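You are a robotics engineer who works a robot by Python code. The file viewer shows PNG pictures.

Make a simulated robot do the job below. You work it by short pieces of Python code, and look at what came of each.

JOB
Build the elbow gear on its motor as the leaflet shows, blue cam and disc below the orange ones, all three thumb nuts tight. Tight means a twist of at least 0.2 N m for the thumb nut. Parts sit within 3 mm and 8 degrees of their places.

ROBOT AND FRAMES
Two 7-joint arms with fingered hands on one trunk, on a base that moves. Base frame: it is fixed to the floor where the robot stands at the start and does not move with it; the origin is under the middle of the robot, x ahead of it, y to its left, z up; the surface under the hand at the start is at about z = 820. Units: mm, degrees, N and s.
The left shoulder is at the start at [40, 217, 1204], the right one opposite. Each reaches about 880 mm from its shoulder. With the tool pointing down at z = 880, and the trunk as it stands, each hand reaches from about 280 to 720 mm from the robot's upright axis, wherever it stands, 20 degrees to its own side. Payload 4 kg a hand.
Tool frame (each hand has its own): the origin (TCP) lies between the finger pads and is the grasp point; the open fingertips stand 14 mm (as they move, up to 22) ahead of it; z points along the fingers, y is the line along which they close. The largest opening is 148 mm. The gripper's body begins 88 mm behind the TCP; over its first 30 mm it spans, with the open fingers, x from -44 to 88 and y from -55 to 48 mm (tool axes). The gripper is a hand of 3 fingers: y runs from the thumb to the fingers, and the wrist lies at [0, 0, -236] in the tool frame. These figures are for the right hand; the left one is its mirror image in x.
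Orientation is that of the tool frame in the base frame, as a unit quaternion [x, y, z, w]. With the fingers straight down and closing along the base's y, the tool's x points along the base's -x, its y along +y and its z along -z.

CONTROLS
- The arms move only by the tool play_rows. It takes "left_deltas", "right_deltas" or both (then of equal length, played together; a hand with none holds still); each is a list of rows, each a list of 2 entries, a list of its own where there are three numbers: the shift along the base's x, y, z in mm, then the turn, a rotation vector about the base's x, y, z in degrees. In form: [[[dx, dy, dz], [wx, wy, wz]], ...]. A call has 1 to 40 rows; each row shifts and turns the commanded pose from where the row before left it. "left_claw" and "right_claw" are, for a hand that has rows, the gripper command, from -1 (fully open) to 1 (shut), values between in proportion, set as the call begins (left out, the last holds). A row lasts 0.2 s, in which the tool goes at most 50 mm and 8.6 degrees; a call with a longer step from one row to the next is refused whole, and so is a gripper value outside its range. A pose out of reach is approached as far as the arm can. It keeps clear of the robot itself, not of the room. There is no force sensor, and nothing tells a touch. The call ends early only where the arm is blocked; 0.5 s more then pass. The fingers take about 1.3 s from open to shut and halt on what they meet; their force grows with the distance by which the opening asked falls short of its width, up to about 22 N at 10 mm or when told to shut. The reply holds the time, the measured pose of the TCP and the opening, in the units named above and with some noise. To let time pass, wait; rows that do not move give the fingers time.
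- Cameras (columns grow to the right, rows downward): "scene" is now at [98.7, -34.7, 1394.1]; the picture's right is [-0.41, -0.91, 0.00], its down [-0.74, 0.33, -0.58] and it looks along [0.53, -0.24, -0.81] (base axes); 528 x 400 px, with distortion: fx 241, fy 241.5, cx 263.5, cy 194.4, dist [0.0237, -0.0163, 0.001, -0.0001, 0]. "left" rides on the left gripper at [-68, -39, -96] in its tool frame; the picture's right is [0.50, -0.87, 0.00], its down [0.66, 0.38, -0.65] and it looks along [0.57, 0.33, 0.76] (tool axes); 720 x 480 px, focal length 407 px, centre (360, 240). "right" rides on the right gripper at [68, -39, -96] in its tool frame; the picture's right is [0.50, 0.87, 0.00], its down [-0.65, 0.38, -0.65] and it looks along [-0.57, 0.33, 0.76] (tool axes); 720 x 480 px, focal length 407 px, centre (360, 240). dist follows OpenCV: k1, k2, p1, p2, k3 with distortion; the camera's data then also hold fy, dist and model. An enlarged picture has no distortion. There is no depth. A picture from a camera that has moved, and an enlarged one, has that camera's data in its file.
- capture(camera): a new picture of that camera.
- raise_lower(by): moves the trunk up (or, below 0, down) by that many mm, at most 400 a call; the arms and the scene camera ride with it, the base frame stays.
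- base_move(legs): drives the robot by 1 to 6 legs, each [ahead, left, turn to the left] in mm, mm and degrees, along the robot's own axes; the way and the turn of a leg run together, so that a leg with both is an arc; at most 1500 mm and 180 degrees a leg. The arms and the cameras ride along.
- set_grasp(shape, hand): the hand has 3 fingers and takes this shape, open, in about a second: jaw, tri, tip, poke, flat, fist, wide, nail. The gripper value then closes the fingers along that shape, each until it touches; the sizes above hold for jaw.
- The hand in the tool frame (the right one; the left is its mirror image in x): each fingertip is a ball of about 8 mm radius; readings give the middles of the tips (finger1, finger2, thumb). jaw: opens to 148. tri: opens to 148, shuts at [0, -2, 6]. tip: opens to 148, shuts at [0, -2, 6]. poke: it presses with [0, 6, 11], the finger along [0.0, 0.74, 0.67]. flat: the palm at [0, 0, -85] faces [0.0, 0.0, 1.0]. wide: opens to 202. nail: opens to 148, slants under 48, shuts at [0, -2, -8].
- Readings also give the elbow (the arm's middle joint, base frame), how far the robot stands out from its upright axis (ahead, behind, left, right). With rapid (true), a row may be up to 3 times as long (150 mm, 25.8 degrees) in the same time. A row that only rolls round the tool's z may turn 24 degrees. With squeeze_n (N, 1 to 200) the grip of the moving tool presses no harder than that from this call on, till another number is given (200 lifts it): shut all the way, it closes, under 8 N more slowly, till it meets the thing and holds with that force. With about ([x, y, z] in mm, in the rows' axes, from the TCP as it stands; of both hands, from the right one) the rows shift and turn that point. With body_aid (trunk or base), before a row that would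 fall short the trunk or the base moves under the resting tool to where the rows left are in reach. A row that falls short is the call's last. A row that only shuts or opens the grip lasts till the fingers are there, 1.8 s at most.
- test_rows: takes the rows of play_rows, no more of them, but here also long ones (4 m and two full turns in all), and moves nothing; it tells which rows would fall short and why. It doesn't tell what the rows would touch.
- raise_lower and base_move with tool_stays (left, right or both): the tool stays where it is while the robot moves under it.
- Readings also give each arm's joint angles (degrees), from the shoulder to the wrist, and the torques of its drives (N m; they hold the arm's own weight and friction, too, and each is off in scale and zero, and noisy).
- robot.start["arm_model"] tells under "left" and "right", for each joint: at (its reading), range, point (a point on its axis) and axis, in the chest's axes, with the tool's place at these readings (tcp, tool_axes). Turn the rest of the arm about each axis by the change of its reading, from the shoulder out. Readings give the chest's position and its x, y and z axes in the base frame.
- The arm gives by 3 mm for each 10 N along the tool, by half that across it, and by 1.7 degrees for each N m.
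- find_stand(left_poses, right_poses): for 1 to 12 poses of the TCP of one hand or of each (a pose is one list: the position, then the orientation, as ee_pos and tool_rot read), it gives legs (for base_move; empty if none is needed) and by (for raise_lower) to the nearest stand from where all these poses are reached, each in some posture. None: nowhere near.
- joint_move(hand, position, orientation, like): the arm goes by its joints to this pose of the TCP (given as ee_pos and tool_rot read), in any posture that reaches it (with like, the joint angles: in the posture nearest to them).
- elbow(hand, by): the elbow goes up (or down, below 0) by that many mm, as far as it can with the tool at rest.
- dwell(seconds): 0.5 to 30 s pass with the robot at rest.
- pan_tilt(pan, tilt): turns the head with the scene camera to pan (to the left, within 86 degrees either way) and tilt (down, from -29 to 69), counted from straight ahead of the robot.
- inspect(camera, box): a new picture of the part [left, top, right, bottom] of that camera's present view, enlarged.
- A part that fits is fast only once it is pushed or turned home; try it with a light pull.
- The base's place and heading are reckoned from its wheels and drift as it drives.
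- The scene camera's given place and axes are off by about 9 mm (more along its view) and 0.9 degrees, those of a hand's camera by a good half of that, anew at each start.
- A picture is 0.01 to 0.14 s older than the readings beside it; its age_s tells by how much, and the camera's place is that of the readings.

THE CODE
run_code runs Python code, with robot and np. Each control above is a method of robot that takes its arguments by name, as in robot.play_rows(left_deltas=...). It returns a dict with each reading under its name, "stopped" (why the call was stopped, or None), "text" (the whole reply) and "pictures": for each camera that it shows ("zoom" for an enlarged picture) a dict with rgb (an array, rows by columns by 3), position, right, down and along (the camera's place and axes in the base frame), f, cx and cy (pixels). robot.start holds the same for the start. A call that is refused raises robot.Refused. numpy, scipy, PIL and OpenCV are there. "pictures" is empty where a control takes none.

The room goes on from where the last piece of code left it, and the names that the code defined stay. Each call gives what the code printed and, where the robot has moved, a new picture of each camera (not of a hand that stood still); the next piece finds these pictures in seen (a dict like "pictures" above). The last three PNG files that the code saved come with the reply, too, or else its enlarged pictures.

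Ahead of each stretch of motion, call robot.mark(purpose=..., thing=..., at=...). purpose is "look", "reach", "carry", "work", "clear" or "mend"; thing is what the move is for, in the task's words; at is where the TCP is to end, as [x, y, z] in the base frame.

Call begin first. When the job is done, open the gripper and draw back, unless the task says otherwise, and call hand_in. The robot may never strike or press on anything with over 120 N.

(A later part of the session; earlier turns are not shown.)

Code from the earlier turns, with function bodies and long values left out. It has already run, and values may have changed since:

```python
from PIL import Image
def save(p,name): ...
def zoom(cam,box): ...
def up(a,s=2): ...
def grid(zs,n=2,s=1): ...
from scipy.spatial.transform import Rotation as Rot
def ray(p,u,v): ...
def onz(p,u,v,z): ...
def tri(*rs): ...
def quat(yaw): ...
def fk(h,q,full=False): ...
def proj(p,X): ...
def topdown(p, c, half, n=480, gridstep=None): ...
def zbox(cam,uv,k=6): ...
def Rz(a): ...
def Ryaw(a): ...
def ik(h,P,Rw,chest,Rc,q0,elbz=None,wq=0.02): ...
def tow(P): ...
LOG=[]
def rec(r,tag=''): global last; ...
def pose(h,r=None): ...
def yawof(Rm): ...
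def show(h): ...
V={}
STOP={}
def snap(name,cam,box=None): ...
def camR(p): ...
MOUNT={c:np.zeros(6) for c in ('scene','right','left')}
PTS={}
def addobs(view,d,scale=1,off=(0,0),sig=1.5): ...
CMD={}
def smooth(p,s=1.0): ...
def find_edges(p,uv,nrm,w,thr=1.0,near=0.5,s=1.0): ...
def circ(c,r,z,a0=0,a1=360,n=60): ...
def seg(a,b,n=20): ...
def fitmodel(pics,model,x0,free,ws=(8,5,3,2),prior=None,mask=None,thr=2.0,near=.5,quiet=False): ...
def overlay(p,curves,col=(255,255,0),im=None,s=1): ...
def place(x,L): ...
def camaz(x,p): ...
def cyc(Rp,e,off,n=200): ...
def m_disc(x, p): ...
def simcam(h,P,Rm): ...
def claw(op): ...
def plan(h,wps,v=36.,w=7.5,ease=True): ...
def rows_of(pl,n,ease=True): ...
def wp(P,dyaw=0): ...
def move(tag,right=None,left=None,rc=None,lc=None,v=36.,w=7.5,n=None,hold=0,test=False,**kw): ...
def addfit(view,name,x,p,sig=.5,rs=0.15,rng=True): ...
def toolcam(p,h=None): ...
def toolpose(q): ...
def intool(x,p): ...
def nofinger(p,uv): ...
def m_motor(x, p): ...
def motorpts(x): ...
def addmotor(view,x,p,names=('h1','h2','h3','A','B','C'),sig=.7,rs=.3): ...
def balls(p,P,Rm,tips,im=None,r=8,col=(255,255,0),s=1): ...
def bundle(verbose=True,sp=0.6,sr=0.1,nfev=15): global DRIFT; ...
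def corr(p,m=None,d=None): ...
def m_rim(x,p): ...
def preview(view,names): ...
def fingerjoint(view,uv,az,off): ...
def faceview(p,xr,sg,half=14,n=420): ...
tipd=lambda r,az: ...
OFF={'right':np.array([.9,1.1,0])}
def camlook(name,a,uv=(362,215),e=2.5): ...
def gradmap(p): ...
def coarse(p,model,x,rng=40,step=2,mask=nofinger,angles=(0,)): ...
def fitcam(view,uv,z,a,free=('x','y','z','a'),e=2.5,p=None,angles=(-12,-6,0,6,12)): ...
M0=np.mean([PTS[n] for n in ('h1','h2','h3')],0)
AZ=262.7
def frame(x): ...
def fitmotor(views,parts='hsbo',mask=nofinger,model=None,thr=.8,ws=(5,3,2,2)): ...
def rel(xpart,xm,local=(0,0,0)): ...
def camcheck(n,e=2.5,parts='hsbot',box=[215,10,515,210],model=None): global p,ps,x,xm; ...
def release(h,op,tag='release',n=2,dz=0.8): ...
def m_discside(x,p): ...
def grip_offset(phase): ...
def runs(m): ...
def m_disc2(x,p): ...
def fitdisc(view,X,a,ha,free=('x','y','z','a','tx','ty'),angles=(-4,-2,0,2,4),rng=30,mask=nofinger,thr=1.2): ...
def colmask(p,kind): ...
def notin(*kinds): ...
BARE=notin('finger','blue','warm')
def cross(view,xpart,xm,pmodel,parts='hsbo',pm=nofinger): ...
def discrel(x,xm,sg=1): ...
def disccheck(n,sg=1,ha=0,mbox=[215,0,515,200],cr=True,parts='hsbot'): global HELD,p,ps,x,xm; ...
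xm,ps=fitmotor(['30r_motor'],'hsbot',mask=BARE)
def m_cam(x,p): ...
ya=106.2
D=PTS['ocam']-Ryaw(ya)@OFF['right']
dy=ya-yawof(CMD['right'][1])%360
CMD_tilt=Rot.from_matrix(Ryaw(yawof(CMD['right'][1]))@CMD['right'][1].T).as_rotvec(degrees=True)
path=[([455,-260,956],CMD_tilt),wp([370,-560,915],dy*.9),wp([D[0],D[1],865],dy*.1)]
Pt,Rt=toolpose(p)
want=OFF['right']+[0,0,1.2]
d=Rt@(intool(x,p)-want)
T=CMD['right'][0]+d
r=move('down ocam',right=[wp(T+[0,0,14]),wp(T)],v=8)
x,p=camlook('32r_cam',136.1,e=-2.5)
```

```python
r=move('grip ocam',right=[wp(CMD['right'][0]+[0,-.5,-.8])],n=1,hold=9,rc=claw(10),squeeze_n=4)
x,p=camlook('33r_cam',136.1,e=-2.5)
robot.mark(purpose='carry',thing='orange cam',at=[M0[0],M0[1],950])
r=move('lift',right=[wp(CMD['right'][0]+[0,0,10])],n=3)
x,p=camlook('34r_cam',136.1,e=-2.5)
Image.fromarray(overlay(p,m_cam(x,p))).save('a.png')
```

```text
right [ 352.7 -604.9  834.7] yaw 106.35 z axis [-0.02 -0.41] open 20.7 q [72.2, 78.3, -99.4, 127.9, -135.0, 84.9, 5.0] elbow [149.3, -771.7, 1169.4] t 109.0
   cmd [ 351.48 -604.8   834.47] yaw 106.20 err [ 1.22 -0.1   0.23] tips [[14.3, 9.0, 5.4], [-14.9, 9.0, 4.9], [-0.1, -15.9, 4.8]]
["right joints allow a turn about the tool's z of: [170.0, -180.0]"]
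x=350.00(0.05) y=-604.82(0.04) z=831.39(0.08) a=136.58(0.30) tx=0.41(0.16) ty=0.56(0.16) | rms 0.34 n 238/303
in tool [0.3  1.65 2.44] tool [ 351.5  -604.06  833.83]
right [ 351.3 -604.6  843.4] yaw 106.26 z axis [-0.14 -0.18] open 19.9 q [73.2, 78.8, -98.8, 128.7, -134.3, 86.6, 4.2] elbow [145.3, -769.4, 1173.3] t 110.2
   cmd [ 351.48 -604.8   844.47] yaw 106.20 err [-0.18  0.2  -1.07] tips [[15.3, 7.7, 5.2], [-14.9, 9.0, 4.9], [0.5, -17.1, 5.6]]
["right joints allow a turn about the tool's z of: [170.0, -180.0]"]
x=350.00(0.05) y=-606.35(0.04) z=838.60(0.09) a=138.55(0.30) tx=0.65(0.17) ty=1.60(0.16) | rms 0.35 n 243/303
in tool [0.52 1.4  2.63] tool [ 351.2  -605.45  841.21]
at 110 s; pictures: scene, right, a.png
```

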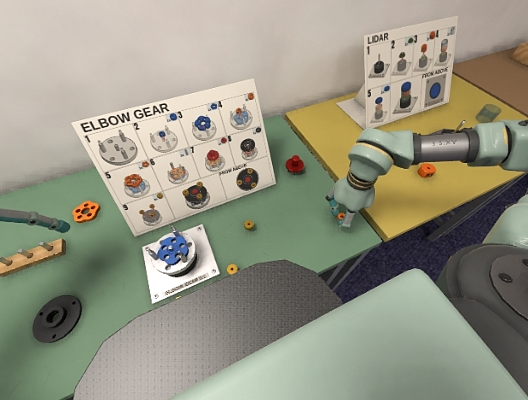

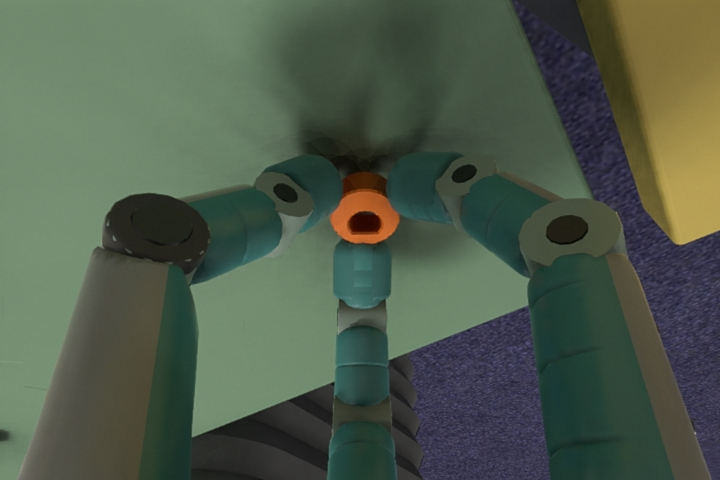

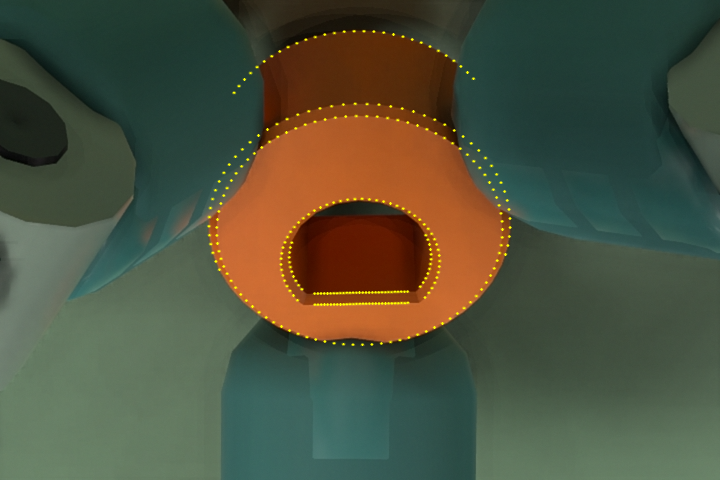

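```python
HELD=intool(x,p); a_rel=x['a']-yawof(toolpose(p)[1])
ya=AZ-a_rel; tgt=M0[:2]-2.5*tipd(1,AZ)[:2]-(Ryaw(ya)@HELD)[:2]+[.2,-.3]; print(ya,tgt)
P=CMD['right'][0]; dy=ya-yawof(CMD['right'][1])%360
robot.mark(purpose='carry',thing='orange cam',at=[*tgt,923])
path=[wp(P+[0,0,20]),wp([400,-480,930],dy*.4),wp([455,-280,957],dy*.5),wp([tgt[0]-2,tgt[1]-15,956],dy*.1),wp([*tgt,950]),wp([*tgt,923])]
r=move('carry ocam',right=path,v=27)
def camcheck(n,e=2.5,parts='hsbot',box=[215,10,515,210]):
    global xm,ps,x,p
    snap(n+'r_motor','right',box); xm,ps=fitmotor([n+'r_motor'],parts,mask=BARE)
    x,p=camlook(n+'r_cam',262.7,e=e); d=rel(x,xm,(-e,0,-11)); print('bore bottom',*d)
    snap(n+'s','scene',zbox('scene',(170,252)))
    Image.fromarray(grid([overlay(ps[0],m_motor(xm,ps[0])),overlay(p,m_cam(x,p)),cross(n+'s',x,xm,m_cam)])).save('a.png')
    return d
d=camcheck('35',e=-2.5)
```

```text
230.4461796302499 [ 471.49 -178.07]
right [ 471.  -178.5  921.6] yaw -129.84 z axis [0.21 0.1 ] open 19.7 q [92.9, 4.3, -101.9, 107.1, -119.0, 93.1, -72.7] elbow [459.6, -454.2, 1215.8] t 115.8
   cmd [ 471.49 -178.07  923.  ] yaw -129.55 err [-0.49 -0.43 -1.4 ] tips [[14.4, 8.8, 5.7], [-15.3, 8.0, 5.8], [0.8, -16.3, 5.1]]
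["right joints allow a turn about the tool's z of: [280.0, -100.0]"]
x=472.80(0.02) y=-182.29(0.02) z=882.39(0.07) a=262.68(0.03) tx=-0.08(0.05) ty=-0.02(0.04) | rms 0.23 n 189/464
x=472.57(0.02) y=-180.66(0.07) z=918.59(0.09) a=260.73(0.32) tx=0.01(0.11) ty=1.51(0.20) | rms 0.36 n 226/302
in tool [0.82 1.8  2.62] tool [ 470.65 -180.13  921.2 ]
bore bottom [-0.92 -0.87 25.21] 260.7538140848609 [0.09 1.53]
35s sees extra [-0.3  -0.24]
at 116 s; pictures: scene, right, a.png
```

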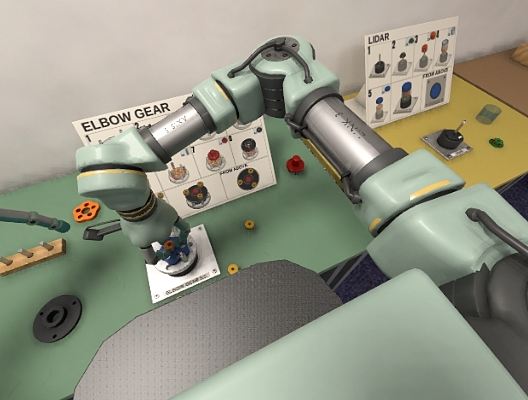

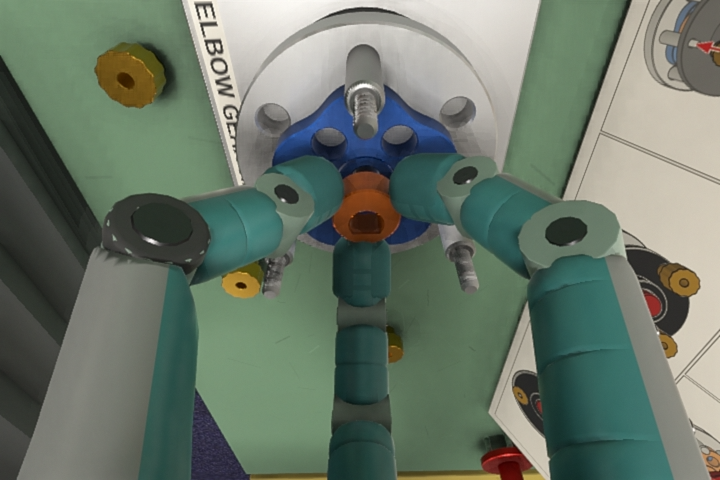

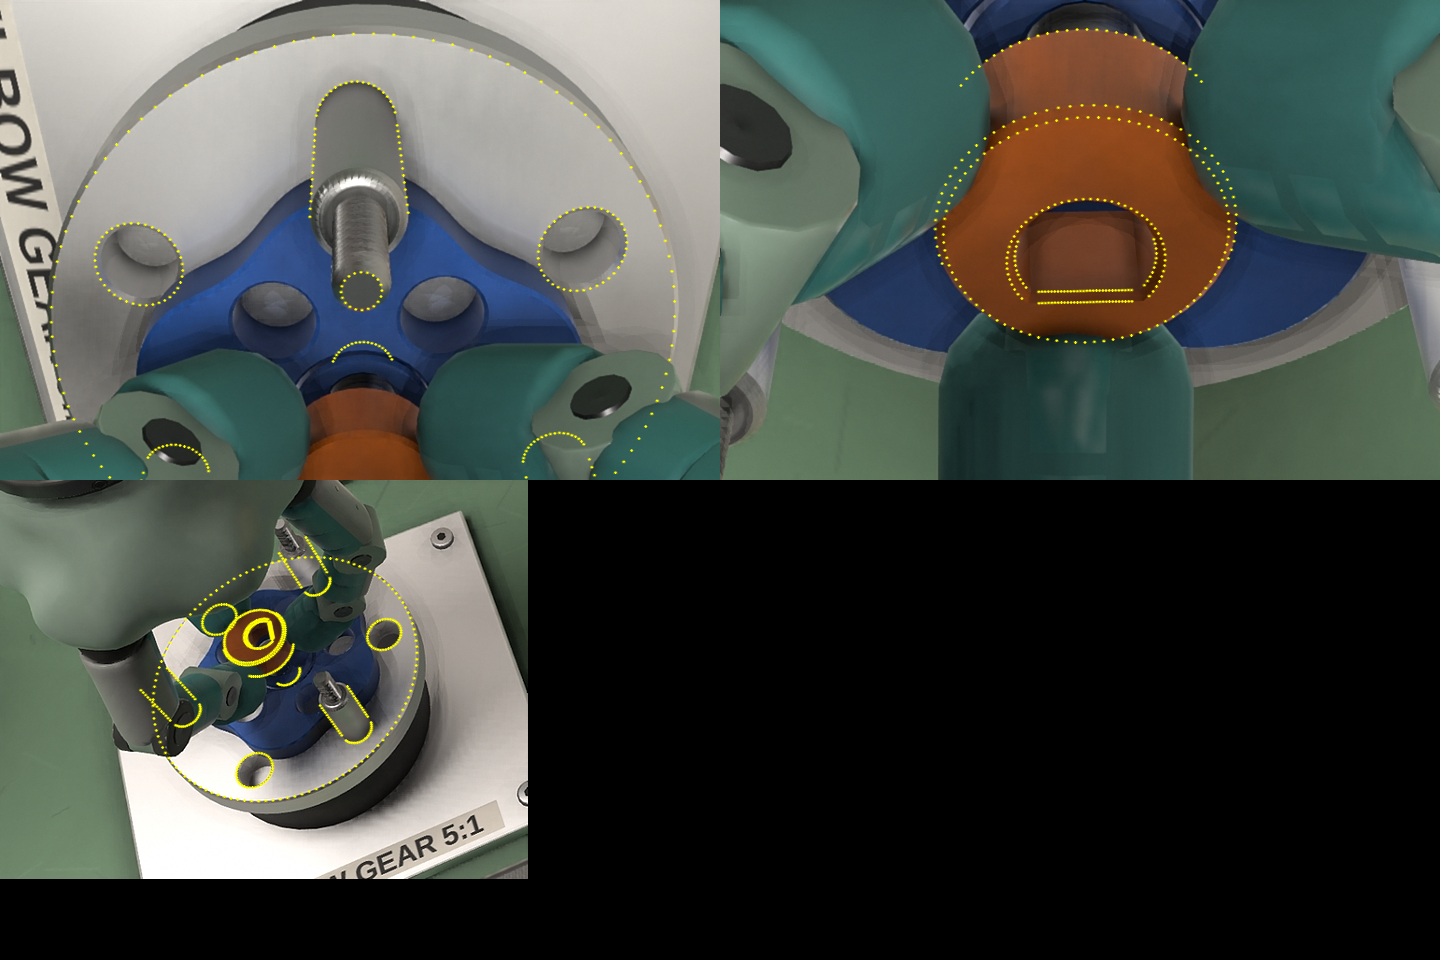

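```python
r=move('adjust',right=[(CMD['right'][0]+[.7,.65,-2],[0,-.8,1.9]),wp(CMD['right'][0]+[.7,.65,-3.2])],n=3)
d=camcheck('36',e=-2.5)
```

```text
right [ 473.4 -178.9  917.5] yaw -127.43 z axis [ 0.87 -0.21] open 19.7 q [93.0, 4.0, -102.6, 107.2, -119.5, 92.5, -74.3] elbow [460.1, -453.2, 1219.2] t 117.0
   cmd [ 472.19 -177.42  919.8 ] yaw -127.65 err [ 1.21 -1.48 -2.3 ] tips [[15.5, 9.6, 5.4], [-15.3, 8.0, 5.8], [0.2, -17.0, 6.0]]
["right joints allow a turn about the tool's z of: [280.0, -100.0]"]
x=473.01(0.02) y=-180.34(0.02) z=881.78(0.06) a=262.62(0.03) tx=-0.03(0.05) ty=0.02(0.04) | rms 0.29 n 199/464
x=473.56(0.01) y=-178.45(0.06) z=914.86(0.08) a=263.07(0.32) tx=-0.27(0.11) ty=-1.13(0.20) | rms 0.34 n 228/303
in tool [0.51 1.27 2.59] tool [ 472.2  -178.07  917.42]
bore bottom [ 0.46 -0.66 22.09] 263.14990261808003 [-0.24 -1.15]
36s sees extra [-0.22 -0.14]
at 117 s; pictures: scene, right, a.png
```

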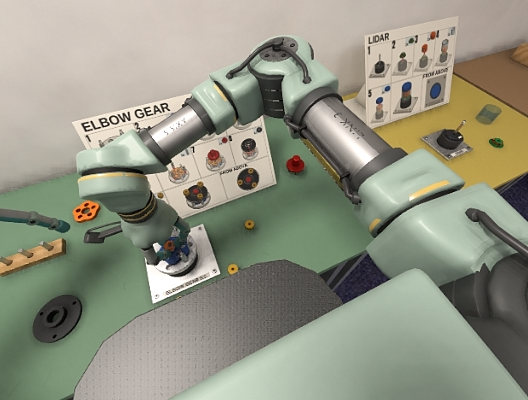

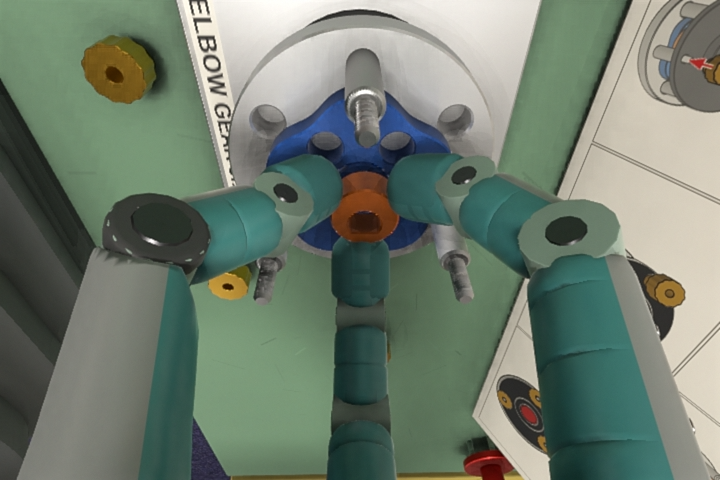

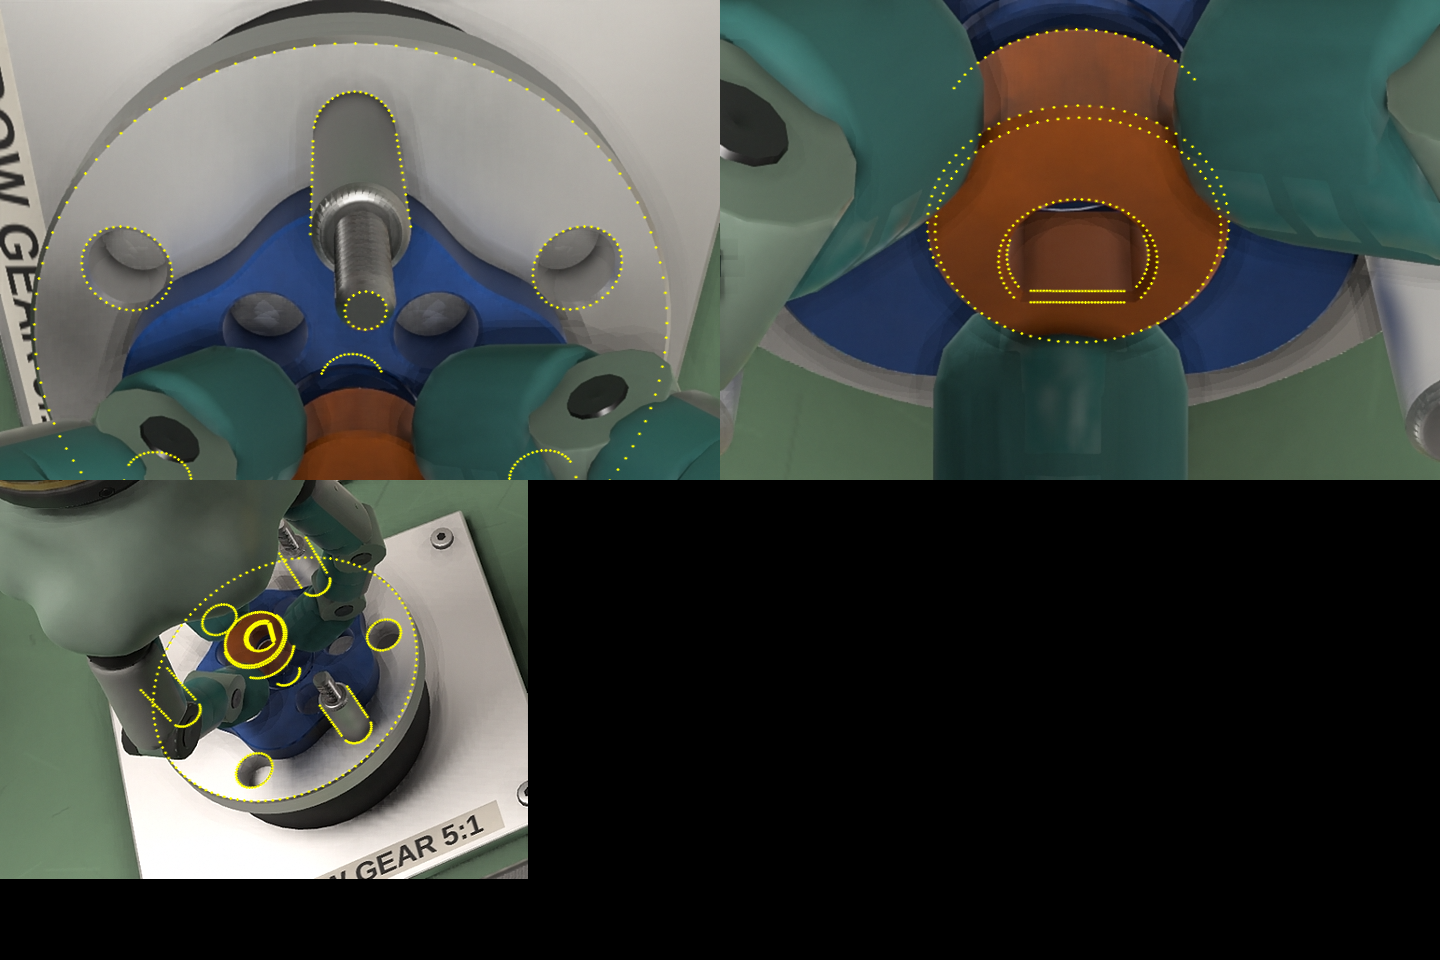

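```python
robot.mark(purpose='carry',thing='orange cam',at=list(CMD['right'][0]+[-.25,.65,-11]))
r=move('enter',right=[(CMD['right'][0]+[-.25,.65,-1],[0,.5,-.3]),wp(CMD['right'][0]+[-.25,.65,-5.5])],n=4)
print(r['right_joint torques'],LOG[-2][1]['right_joint torques'])
d=camcheck('37',e=-2.5)
```

```text
right [ 472.4 -177.5  912.5] yaw -128.05 z axis [0.36 0.05] open 20.0 q [92.3, 3.8, -102.8, 106.6, -119.6, 92.2, -73.9] elbow [461.6, -447.9, 1213.8] t 118.6
   cmd [ 471.94 -176.77  914.3 ] yaw -127.95 err [ 0.46 -0.73 -1.8 ] tips [[14.5, 8.5, 5.9], [-15.5, 9.8, 6.4], [-0.2, -15.4, 5.2]]
["right joints allow a turn about the tool's z of: [280.0, -100.0]"]
[19.24, -1.78, 4.43, 0.7, -0.05, -0.39, 0.0] [20.4, -1.17, 4.22, -0.15, 0.11, -0.1, -0.06]
x=473.75(0.02) y=-179.77(0.03) z=882.92(0.07) a=262.76(0.04) tx=-0.02(0.07) ty=0.12(0.07) | rms 0.42 n 182/464
x=473.93(0.02) y=-176.77(0.07) z=910.75(0.09) a=263.16(0.33) tx=-0.64(0.12) ty=-0.23(0.22) | rms 0.37 n 214/303
in tool [0.56 1.81 2.43] tool [ 472.14 -176.1   913.16]
bore bottom [-0.11  0.39 16.85] 263.09162460590727 [-0.62 -0.35]
37s sees extra [-0.13 -0.15]
at 119 s; pictures: scene, right, a.png
```

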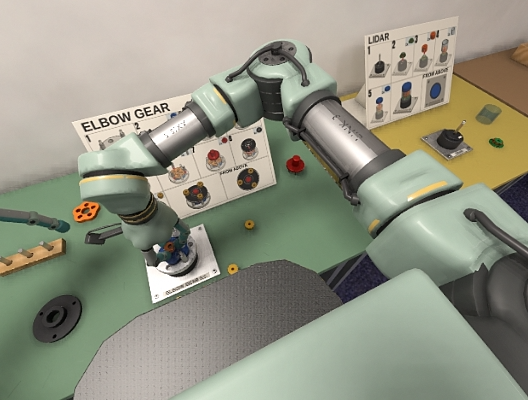

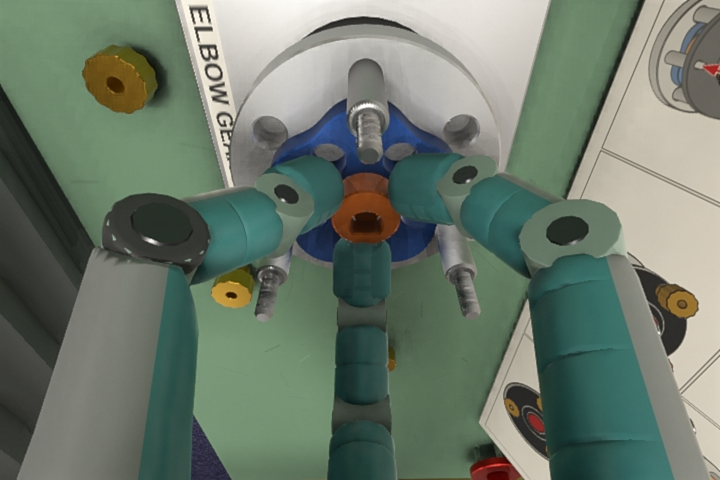

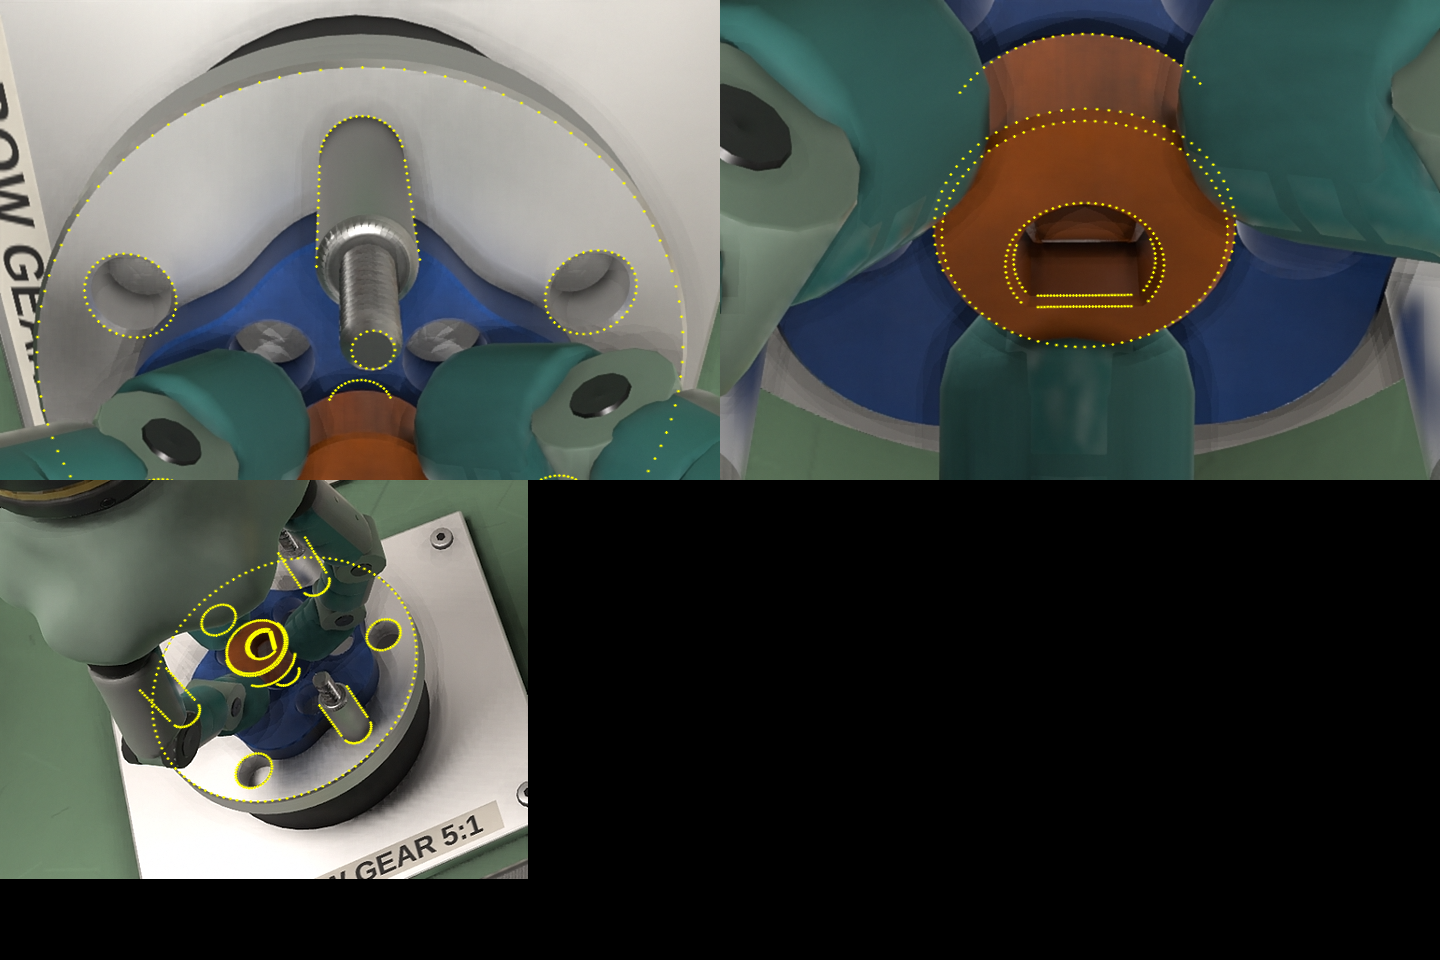

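```python
T=CMD['right'][0]+[.1,-.3,-6.0]
robot.mark(purpose='work',thing='orange cam',at=list(T))
r=move('seat',right=[wp(T)],n=3)
print(r['right_joint torques'],LOG[-2][1]['right_joint torques'])
robot.mark(purpose='clear',thing='orange cam',at=[T[0],T[1],956])
r=release('right',44)
r=move('up',right=[wp([T[0],T[1],956])],v=22)
snap('38r_motor','right',[235,0,505,215]); xm,ps=fitmotor(['38r_motor'],'hsbot',mask=BARE)
x,p=fitcam('38r_motor',proj(ps[0],frame(xm)[0]-2.5*tipd(1,AZ)+[0,0,22])[0],xm['z']+22,AZ,e=-2.5,angles=(0,)); print(rel(x,xm,(2.5,0,-11)))
snap('38l','left',[175,295,315,388])
def wristmarks(view,h):
    q=corr(V[view]); r=STOP[q['stop']]; T,A,pts=fk(h,r[h+'_joint angles'],True); Rc_=np.array(r['chest axes']).T; P,Rm=pose(h,r); W=P-236*Rm[:,2]
    f=Rc_@(T-236*A[:,2]-pts[3]); f[2]=0; f/=np.linalg.norm(f); inner=np.array([-f[1],f[0],0])*(1 if h=='right' else -1)
    im=up(q['rgb'],2)
    for dz,col in ((0,(255,255,0)),(-50,(255,0,255))):
        for rr in (60,90): overlay(q,[circ(W,rr,W[2]+dz,n=90)],col=col,im=im,s=2)
    for k in range(0,121,20): overlay(q,[np.array([W+k*inner])],col=(255,0,0),im=im,s=2)
    return im
snap('38scene','scene')
Image.fromarray(grid([overlay(p,m_cam(x,p)),V['38l']])).save('a.png'); Image.fromarray(np.hstack([wristmarks('38scene','right')[100:600,:500],wristmarks('2scene','right')[:500,450:950]])).save('b.png')
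```

```text
right [ 471.5 -176.2  907.9] yaw -128.05 z axis [0.36 0.05] open 20.1 q [91.8, 3.8, -103.2, 106.7, -120.1, 91.8, -73.6] elbow [463.7, -450.1, 1210.2] t 119.5
   cmd [ 472.04 -177.07  908.3 ] yaw -127.95 err [-0.54  0.87 -0.4 ] tips [[14.5, 8.5, 5.9], [-14.1, 9.0, 5.3], [-0.2, -15.4, 5.2]]
["right joints allow a turn about the tool's z of: [280.0, -100.0]"]
[18.75, 0.08, 3.49, 0.32, 0.01, -0.29, -0.05] [19.24, -1.78, 4.43, 0.7, -0.05, -0.39, 0.0]
right [ 471.3 -175.8  908.1] yaw -128.05 z axis [0.36 0.05] open 47.0 q [91.8, 3.7, -103.3, 106.5, -120.0, 91.8, -73.7] elbow [461.4, -452.3, 1209.3] t 121.3
   cmd [ 472.04 -177.07  909.1 ] yaw -127.95 err [-0.74  1.27 -1.  ] tips [[27.3, 15.9, 5.3], [-29.8, 15.5, 7.1], [0.0, -30.4, 6.3]]
["right joints allow a turn about the tool's z of: [280.0, -100.0]"]
right [ 471.  -175.2  954.4] yaw -128.05 z axis [0.36 0.05] open 43.9 q [96.8, 4.1, -99.8, 107.5, -115.4, 94.6, -75.2] elbow [462.2, -453.1, 1246.2] t 122.7
   cmd [ 472.04 -177.07  956.  ] yaw -127.95 err [-1.04  1.87 -1.6 ] tips [[25.2, 15.1, 5.8], [-25.4, 15.0, 6.0], [0.0, -30.4, 6.3]]
["right joints allow a turn about the tool's z of: [280.0, -100.0]"]
x=473.11(0.02) y=-181.53(0.03) z=880.31(0.09) a=262.75(0.04) tx=-0.05(0.05) ty=-0.03(0.05) | rms 0.28 n 226/464
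x=473.43(0.03) y=-178.99(0.13) z=902.42(0.24) a=262.86(0.63) | rms 0.40 n 274/303
(array([ 0.02,  0.05, 11.11]), np.float64(262.8147979567939), array([0.05, 0.03]))
at 123 s; pictures: scene, right, a.png, b.png
```

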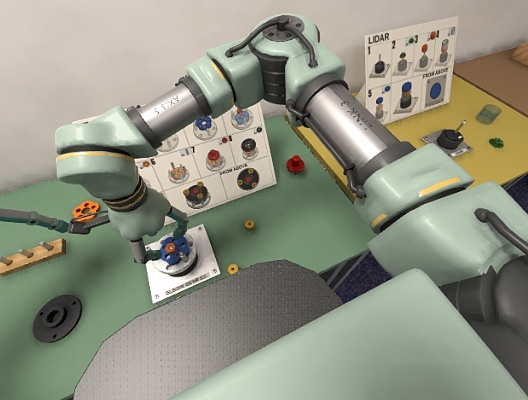

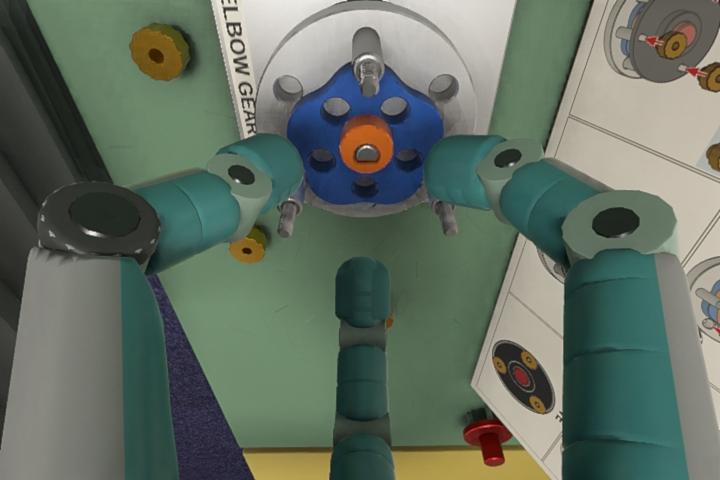

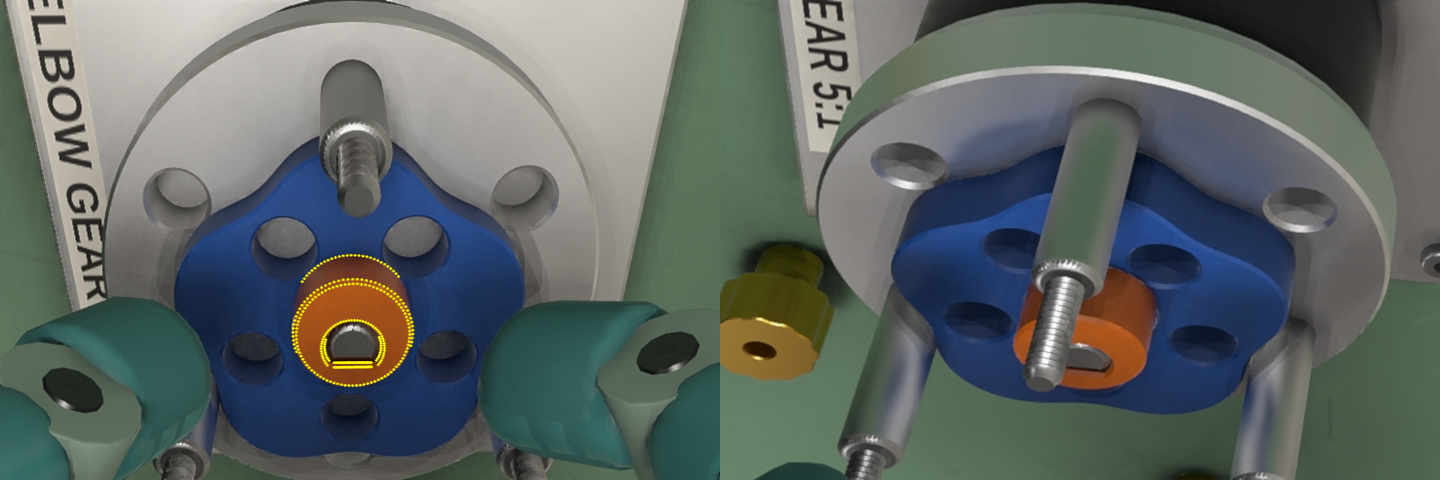

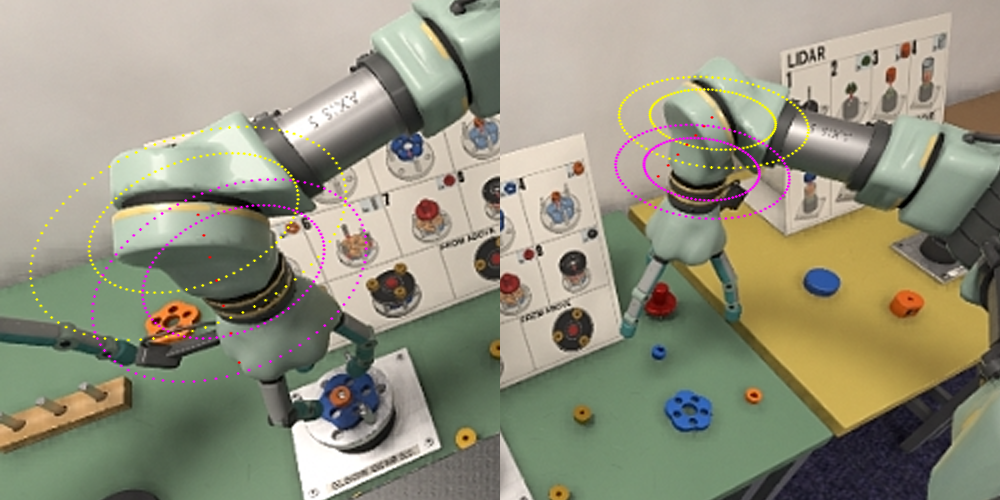

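```python
addmotor('38r_motor',xm,ps[0],names=('h2','h3','A')); bundle(0); M0=np.mean([PTS[n] for n in ('h1','h2','h3')],0); print(M0,PTS['od'],MOUNT)
def upright(h): return Rot.from_matrix(Ryaw(yawof(CMD[h][1]))@CMD[h][1].T).as_rotvec(degrees=True)
X=onz(corr(V['1s_left']),(1420-792)/1.5,(699-598.5)/1.5,831); print(X)
x,p=fitdisc('1s_left',X,57-36,36,free=('x','y','a'),rng=8); print(x['x'],x['y'])
x=fitmodel([p],m_disc2,dict(x,z=831,x=X[0],y=X[1]),['x','y','a'],ws=(3,2))
ya=x['a']+36+216-150; D=np.array([x['x'],x['y'],0])+2.4*tipd(1,ya+150); print(ya,D)
dyr=70-yawof(CMD['right'][1])%360
pr=[([468,-215,965],upright('right')),wp([455,-400,985],dyr)]
pl=[wp([690,10,925],ya-yawof(CMD['left'][1])),wp([D[0],D[1],870])]
move('t',right=pr,left=pl+[wp([D[0],D[1],832])],test=True,w=8)
robot.mark(purpose='reach',thing='orange disc',at=[D[0],D[1],870])
r=move('to odisc',right=pr,left=pl,lc=claw(84),w=8)
```

```text
[ 472.08 -181.08  881.59] [748.55  -7.51 828.29] {'scene': array([  5.45,  -8.54, -13.18,   0.31,   0.26,   0.13]), 'right': array([-1.74,  0.22, -3.42, -0.63,  0.51, -0.47]), 'left': array([-0.47, -3.94, -7.09,  0.14,  0.12, -0.04])}
[745.59  -8.25 831.  ]
x=744.88(0.05) y=-8.01(0.04) a=20.74(0.18) | rms 0.47 n 720/720
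744.8759820462029 -8.009045229411678
x=746.14(0.05) y=-7.68(0.04) a=20.74(0.18) | rms 0.48 n 720/720
122.74429429974435 [746.25 -10.08   0.  ]
23 every row is in reach
left fingertips at the last pose, as now bent (base frame): [[672.0, 29.0, 828.0], [749.0, -91.0, 828.0], [814.0, 36.0, 828.0]]
right fingertips at the last pose, as now bent (base frame): [[433.0, -418.0, 977.0], [450.0, -370.0, 977.0], [484.0, -410.0, 977.0]]
right [ 454.9 -398.4  982.6] yaw 70.05 z axis [-0.38  0.15] open 43.9 q [85.0, 40.9, -79.5, 126.1, -130.2, 121.0, 56.0] elbow [361.1, -662.3, 1183.5] t 128.4
   cmd [ 455. -400.  985.] yaw 70.00 err [-0.1  1.6 -2.4] tips [[25.2, 15.1, 5.8], [-25.4, 15.0, 6.0], [0.0, -30.4, 6.3]]
left [748.2  -8.1 871.4] yaw 123.28 z axis [-0.21 -0.15] open 84.0 q [80.9, 28.4, -89.3, 55.3, -124.7, 98.8, 37.5] elbow [500.9, 125.8, 1151.4] t 128.4
   cmd [746.25 -10.08 870.  ] yaw 122.74 err [1.95 1.98 1.4 ] tips [[-42.2, 25.6, 5.9], [43.7, 24.9, 6.1], [0.4, -50.4, 5.1]]
["left joints allow a turn about the tool's z of: [210.0, -150.0]", "right joints allow a turn about the tool's z of: [140.0, -240.0]"]
at 128 s; pictures: scene, right, left
```

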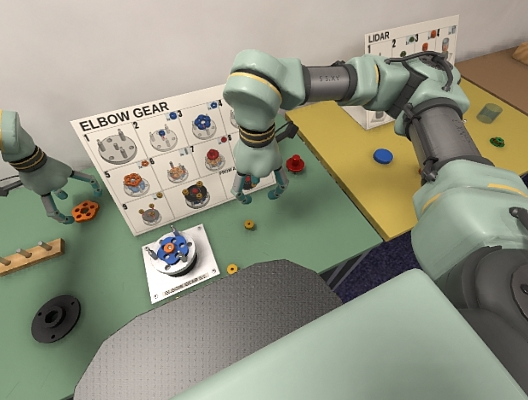

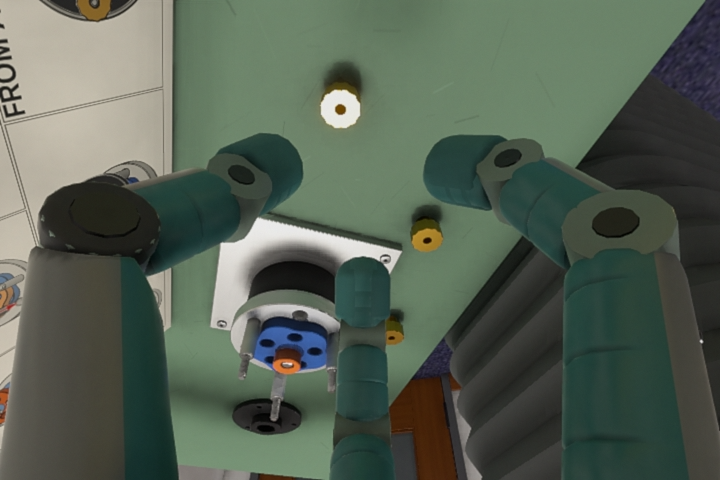

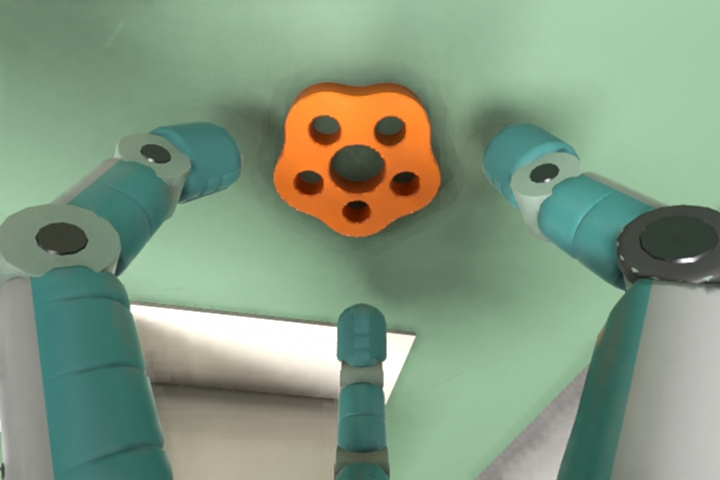

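```python
snap('39l_disc','left',[235,75,485,242]); snap('39left','left'); snap('39r_motor','right',[200,275,380,425]); snap('39right','right')
x,p=fitdisc('39l_disc',np.array([746.1,-7.7,831]),20.74,36); print(intool(x,p),toolpose(p)[0]); addfit('39l_disc','od',x,p)
fitmodel([p],m_disc2,x,['x','y','z','a','tx','ty','rb','rh','off','ha'],ws=(2,1.5),mask=nofinger,thr=1.2)
q=toolcam(V['39left']); im=balls(q,np.zeros(3),np.eye(3),last['left_fingertips'],s=2)[180:780,200:1240]
q=toolcam(V['39right']); im2=balls(q,np.zeros(3),np.eye(3),last['right_fingertips'],s=2)[180:780,200:1240]
Image.fromarray(np.vstack([im,im2])).save('b.png'); Image.fromarray(overlay(p,m_disc2(x,p))).save('a.png')
```

```text
x=746.77(0.01) y=-5.91(0.03) z=831.29(0.05) a=20.77(0.04) tx=-0.26(0.07) ty=0.05(0.08) | rms 0.36 n 740/786
[-1.99  0.26 41.22] [748.23  -7.37 872.51]
x=746.77(0.01) y=-5.85(0.06) z=831.36(0.10) a=20.77(0.06) tx=-0.24(0.07) ty=0.06(0.08) rb=11.20(0.02) rh=5.92(0.01) off=5.87(0.02) ha=35.99(0.07) | rms 0.35 n 734/786
at 128 s; pictures: b.png, a.png
```

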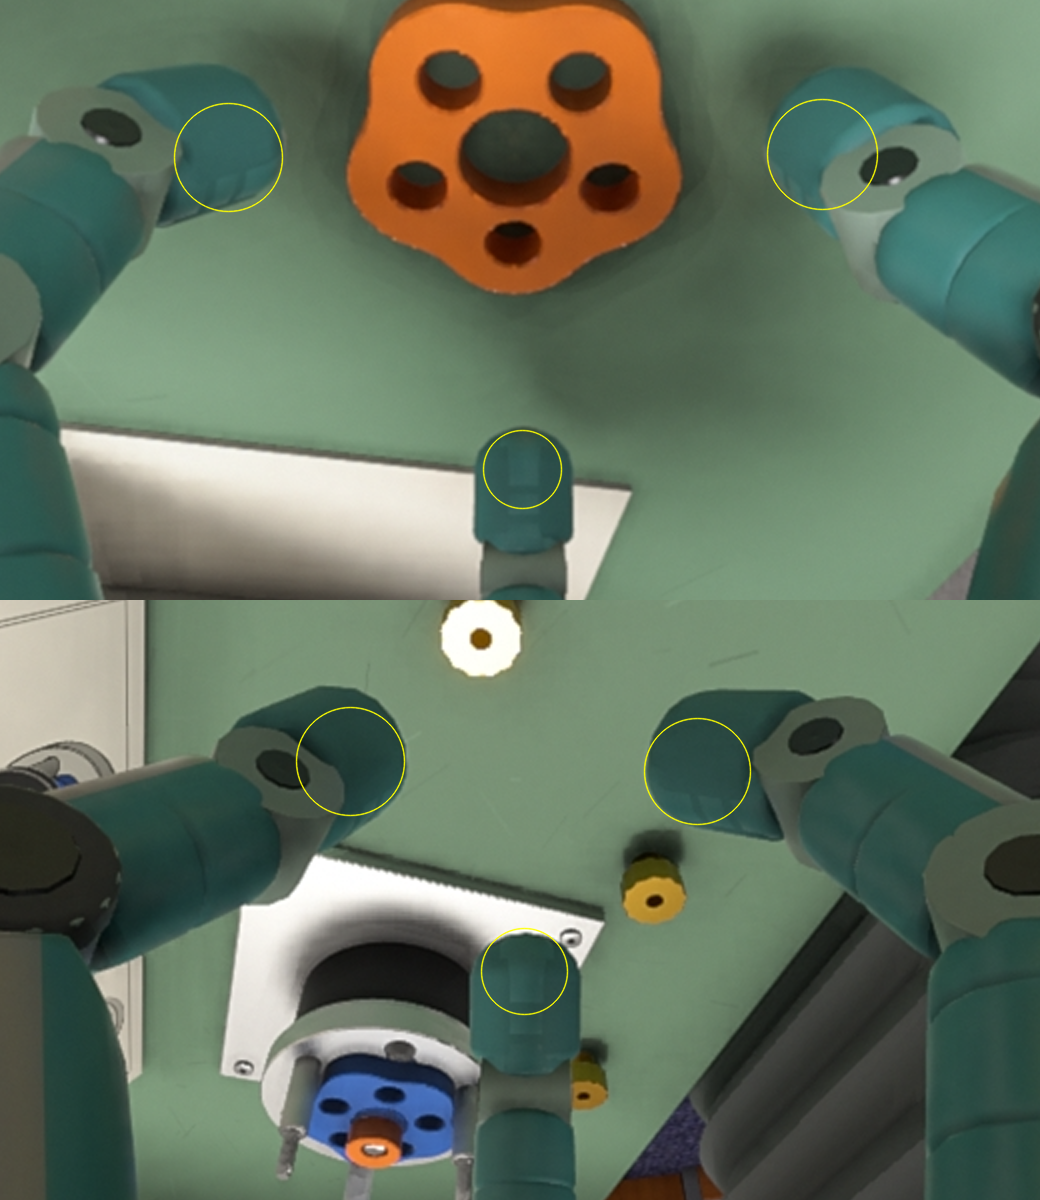

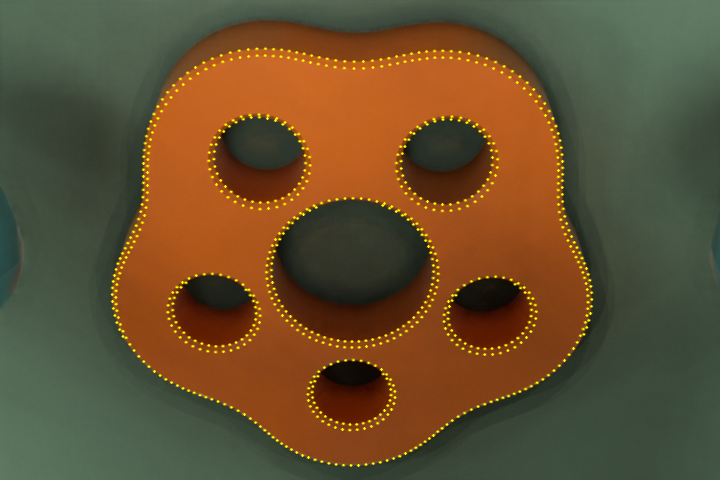

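```python
OFF['left']=np.array([0.,0.,0]); OFF['right']=np.array([.3,.5,0])
Pt,Rt=toolpose(p); dy=134.77-yawof(Rt); R2=Rz(dy)@Rt
want=OFF['left']+3*tipd(1,150)+[0,0,2.0]; d=frame(x)[0]-R2@want-Pt; d[:2]=d[:2]*1+.3*(Pt-CMD['left'][0])[:2]; print(d,dy)
T=CMD['left'][0]+d
robot.mark(purpose='reach',thing='orange disc',at=list(T))
r=move('down odisc',left=[wp(T+[0,0,15],dy),wp(T)],v=9,w=4)
print(r['left_joint torques'],LOG[-2][1]['left_joint torques'])
snap('40l_disc','left',[210,130,510,330]); x,p=fitdisc('40l_disc',np.array([746.5,-7,831]),20.77,36); print(intool(x,p),want)
```

```text
[  2.04   1.49 -39.23] 11.487085373509146
left [749.   -7.9 835.6] yaw 134.46 z axis [-0.39 -0.33] open 83.9 q [76.8, 26.3, -87.5, 50.2, -125.5, 95.6, 47.1] elbow [497.0, 111.3, 1125.2] t 130.0
   cmd [748.29  -8.6  830.77] yaw 134.23 err [0.71 0.7  4.83] tips [[-42.2, 25.6, 5.9], [43.7, 24.9, 6.1], [0.4, -50.4, 5.1]]
["left joints allow a turn about the tool's z of: [220.0, -140.0]"]
[18.53, 1.26, 4.53, -0.34, 0.02, -0.08, -0.1] [21.17, 1.33, 5.6, 0.3, 0.07, -0.05, 0.0]
x=746.40(0.01) y=-6.00(0.03) z=830.63(0.04) a=20.74(0.04) tx=-0.13(0.05) ty=0.11(0.06) | rms 0.33 n 689/742
[-3.05  1.57  4.57] [-2.6  1.5  2. ]
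at 130 s; pictures: scene, left, 303_zoom.png
```

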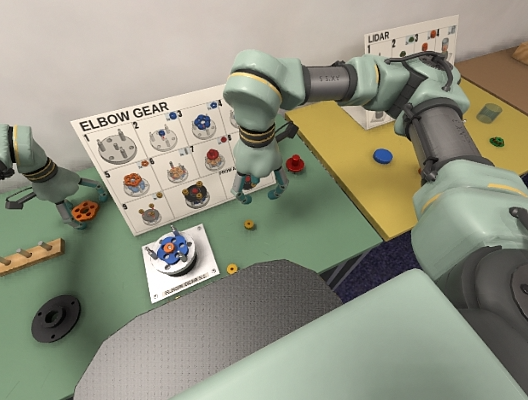

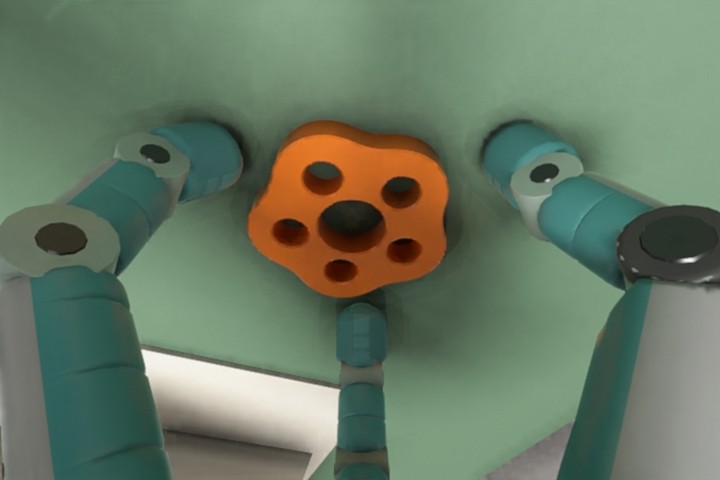

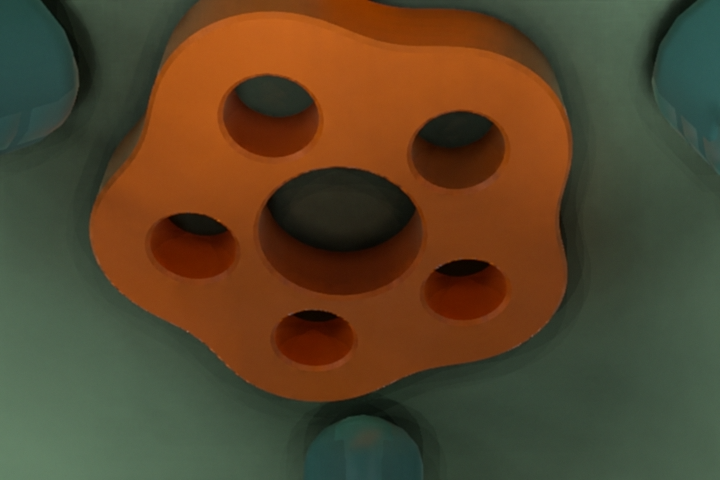

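```python
r=move('grip odisc',left=[wp(CMD['left'][0]+[0,0,1.6])],n=1,hold=9,lc=claw(50),squeeze_n=5)
snap('41l_disc','left',[210,130,510,330]); x,p=fitdisc('41l_disc',np.array([746.5,-6.5,831]),20.77,36); print(intool(x,p))
robot.mark(purpose='carry',thing='orange disc',at=[M0[0],M0[1],950])
r=move('lift',left=[wp(CMD['left'][0]+[0,0,13])],n=3)
snap('42l_disc','left',[210,130,510,330]); Pt,Rt=toolpose(corr(V['42l_disc'])); x,p=fitdisc('42l_disc',Pt+Rt@[-3,1.6,4],20.77,36); print(intool(x,p))
Image.fromarray(overlay(p,m_disc2(x,p))).save('a.png')
```

```text
left [749.3  -6.7 834.4] yaw 134.46 z axis [-0.34 -0.23] open 61.5 q [76.8, 26.5, -87.5, 50.5, -125.6, 95.6, 47.3] elbow [494.6, 115.7, 1124.2] t 132.1
   cmd [748.29  -8.6  832.37] yaw 134.23 err [1.01 1.9  2.03] tips [[-33.2, 19.2, 4.6], [32.9, 17.4, 5.7], [0.3, -37.2, 5.1]]
["left joints allow a turn about the tool's z of: [220.0, -140.0]"]
x=747.17(0.01) y=-6.41(0.04) z=830.85(0.05) a=20.04(0.04) tx=0.10(0.06) ty=-0.13(0.06) | rms 0.34 n 641/742
[-2.3   1.04  4.19]
left [748.6  -6.6 846.4] yaw 134.46 z axis [-0.3  -0.12] open 61.4 q [78.1, 27.4, -87.9, 52.8, -125.7, 97.0, 48.0] elbow [499.2, 119.8, 1134.4] t 133.8
   cmd [748.29  -8.6  845.37] yaw 134.23 err [0.31 2.   1.03] tips [[-34.0, 19.2, 6.1], [31.7, 18.7, 7.4], [0.1, -37.9, 5.5]]
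["left joints allow a turn about the tool's z of: [220.0, -140.0]"]
x=745.58(0.01) y=-6.43(0.04) z=845.16(0.05) a=19.46(0.04) tx=0.80(0.06) ty=-0.44(0.06) | rms 0.36 n 620/743
[-2.5   1.41  4.41]
at 134 s; pictures: scene, left, a.png
```

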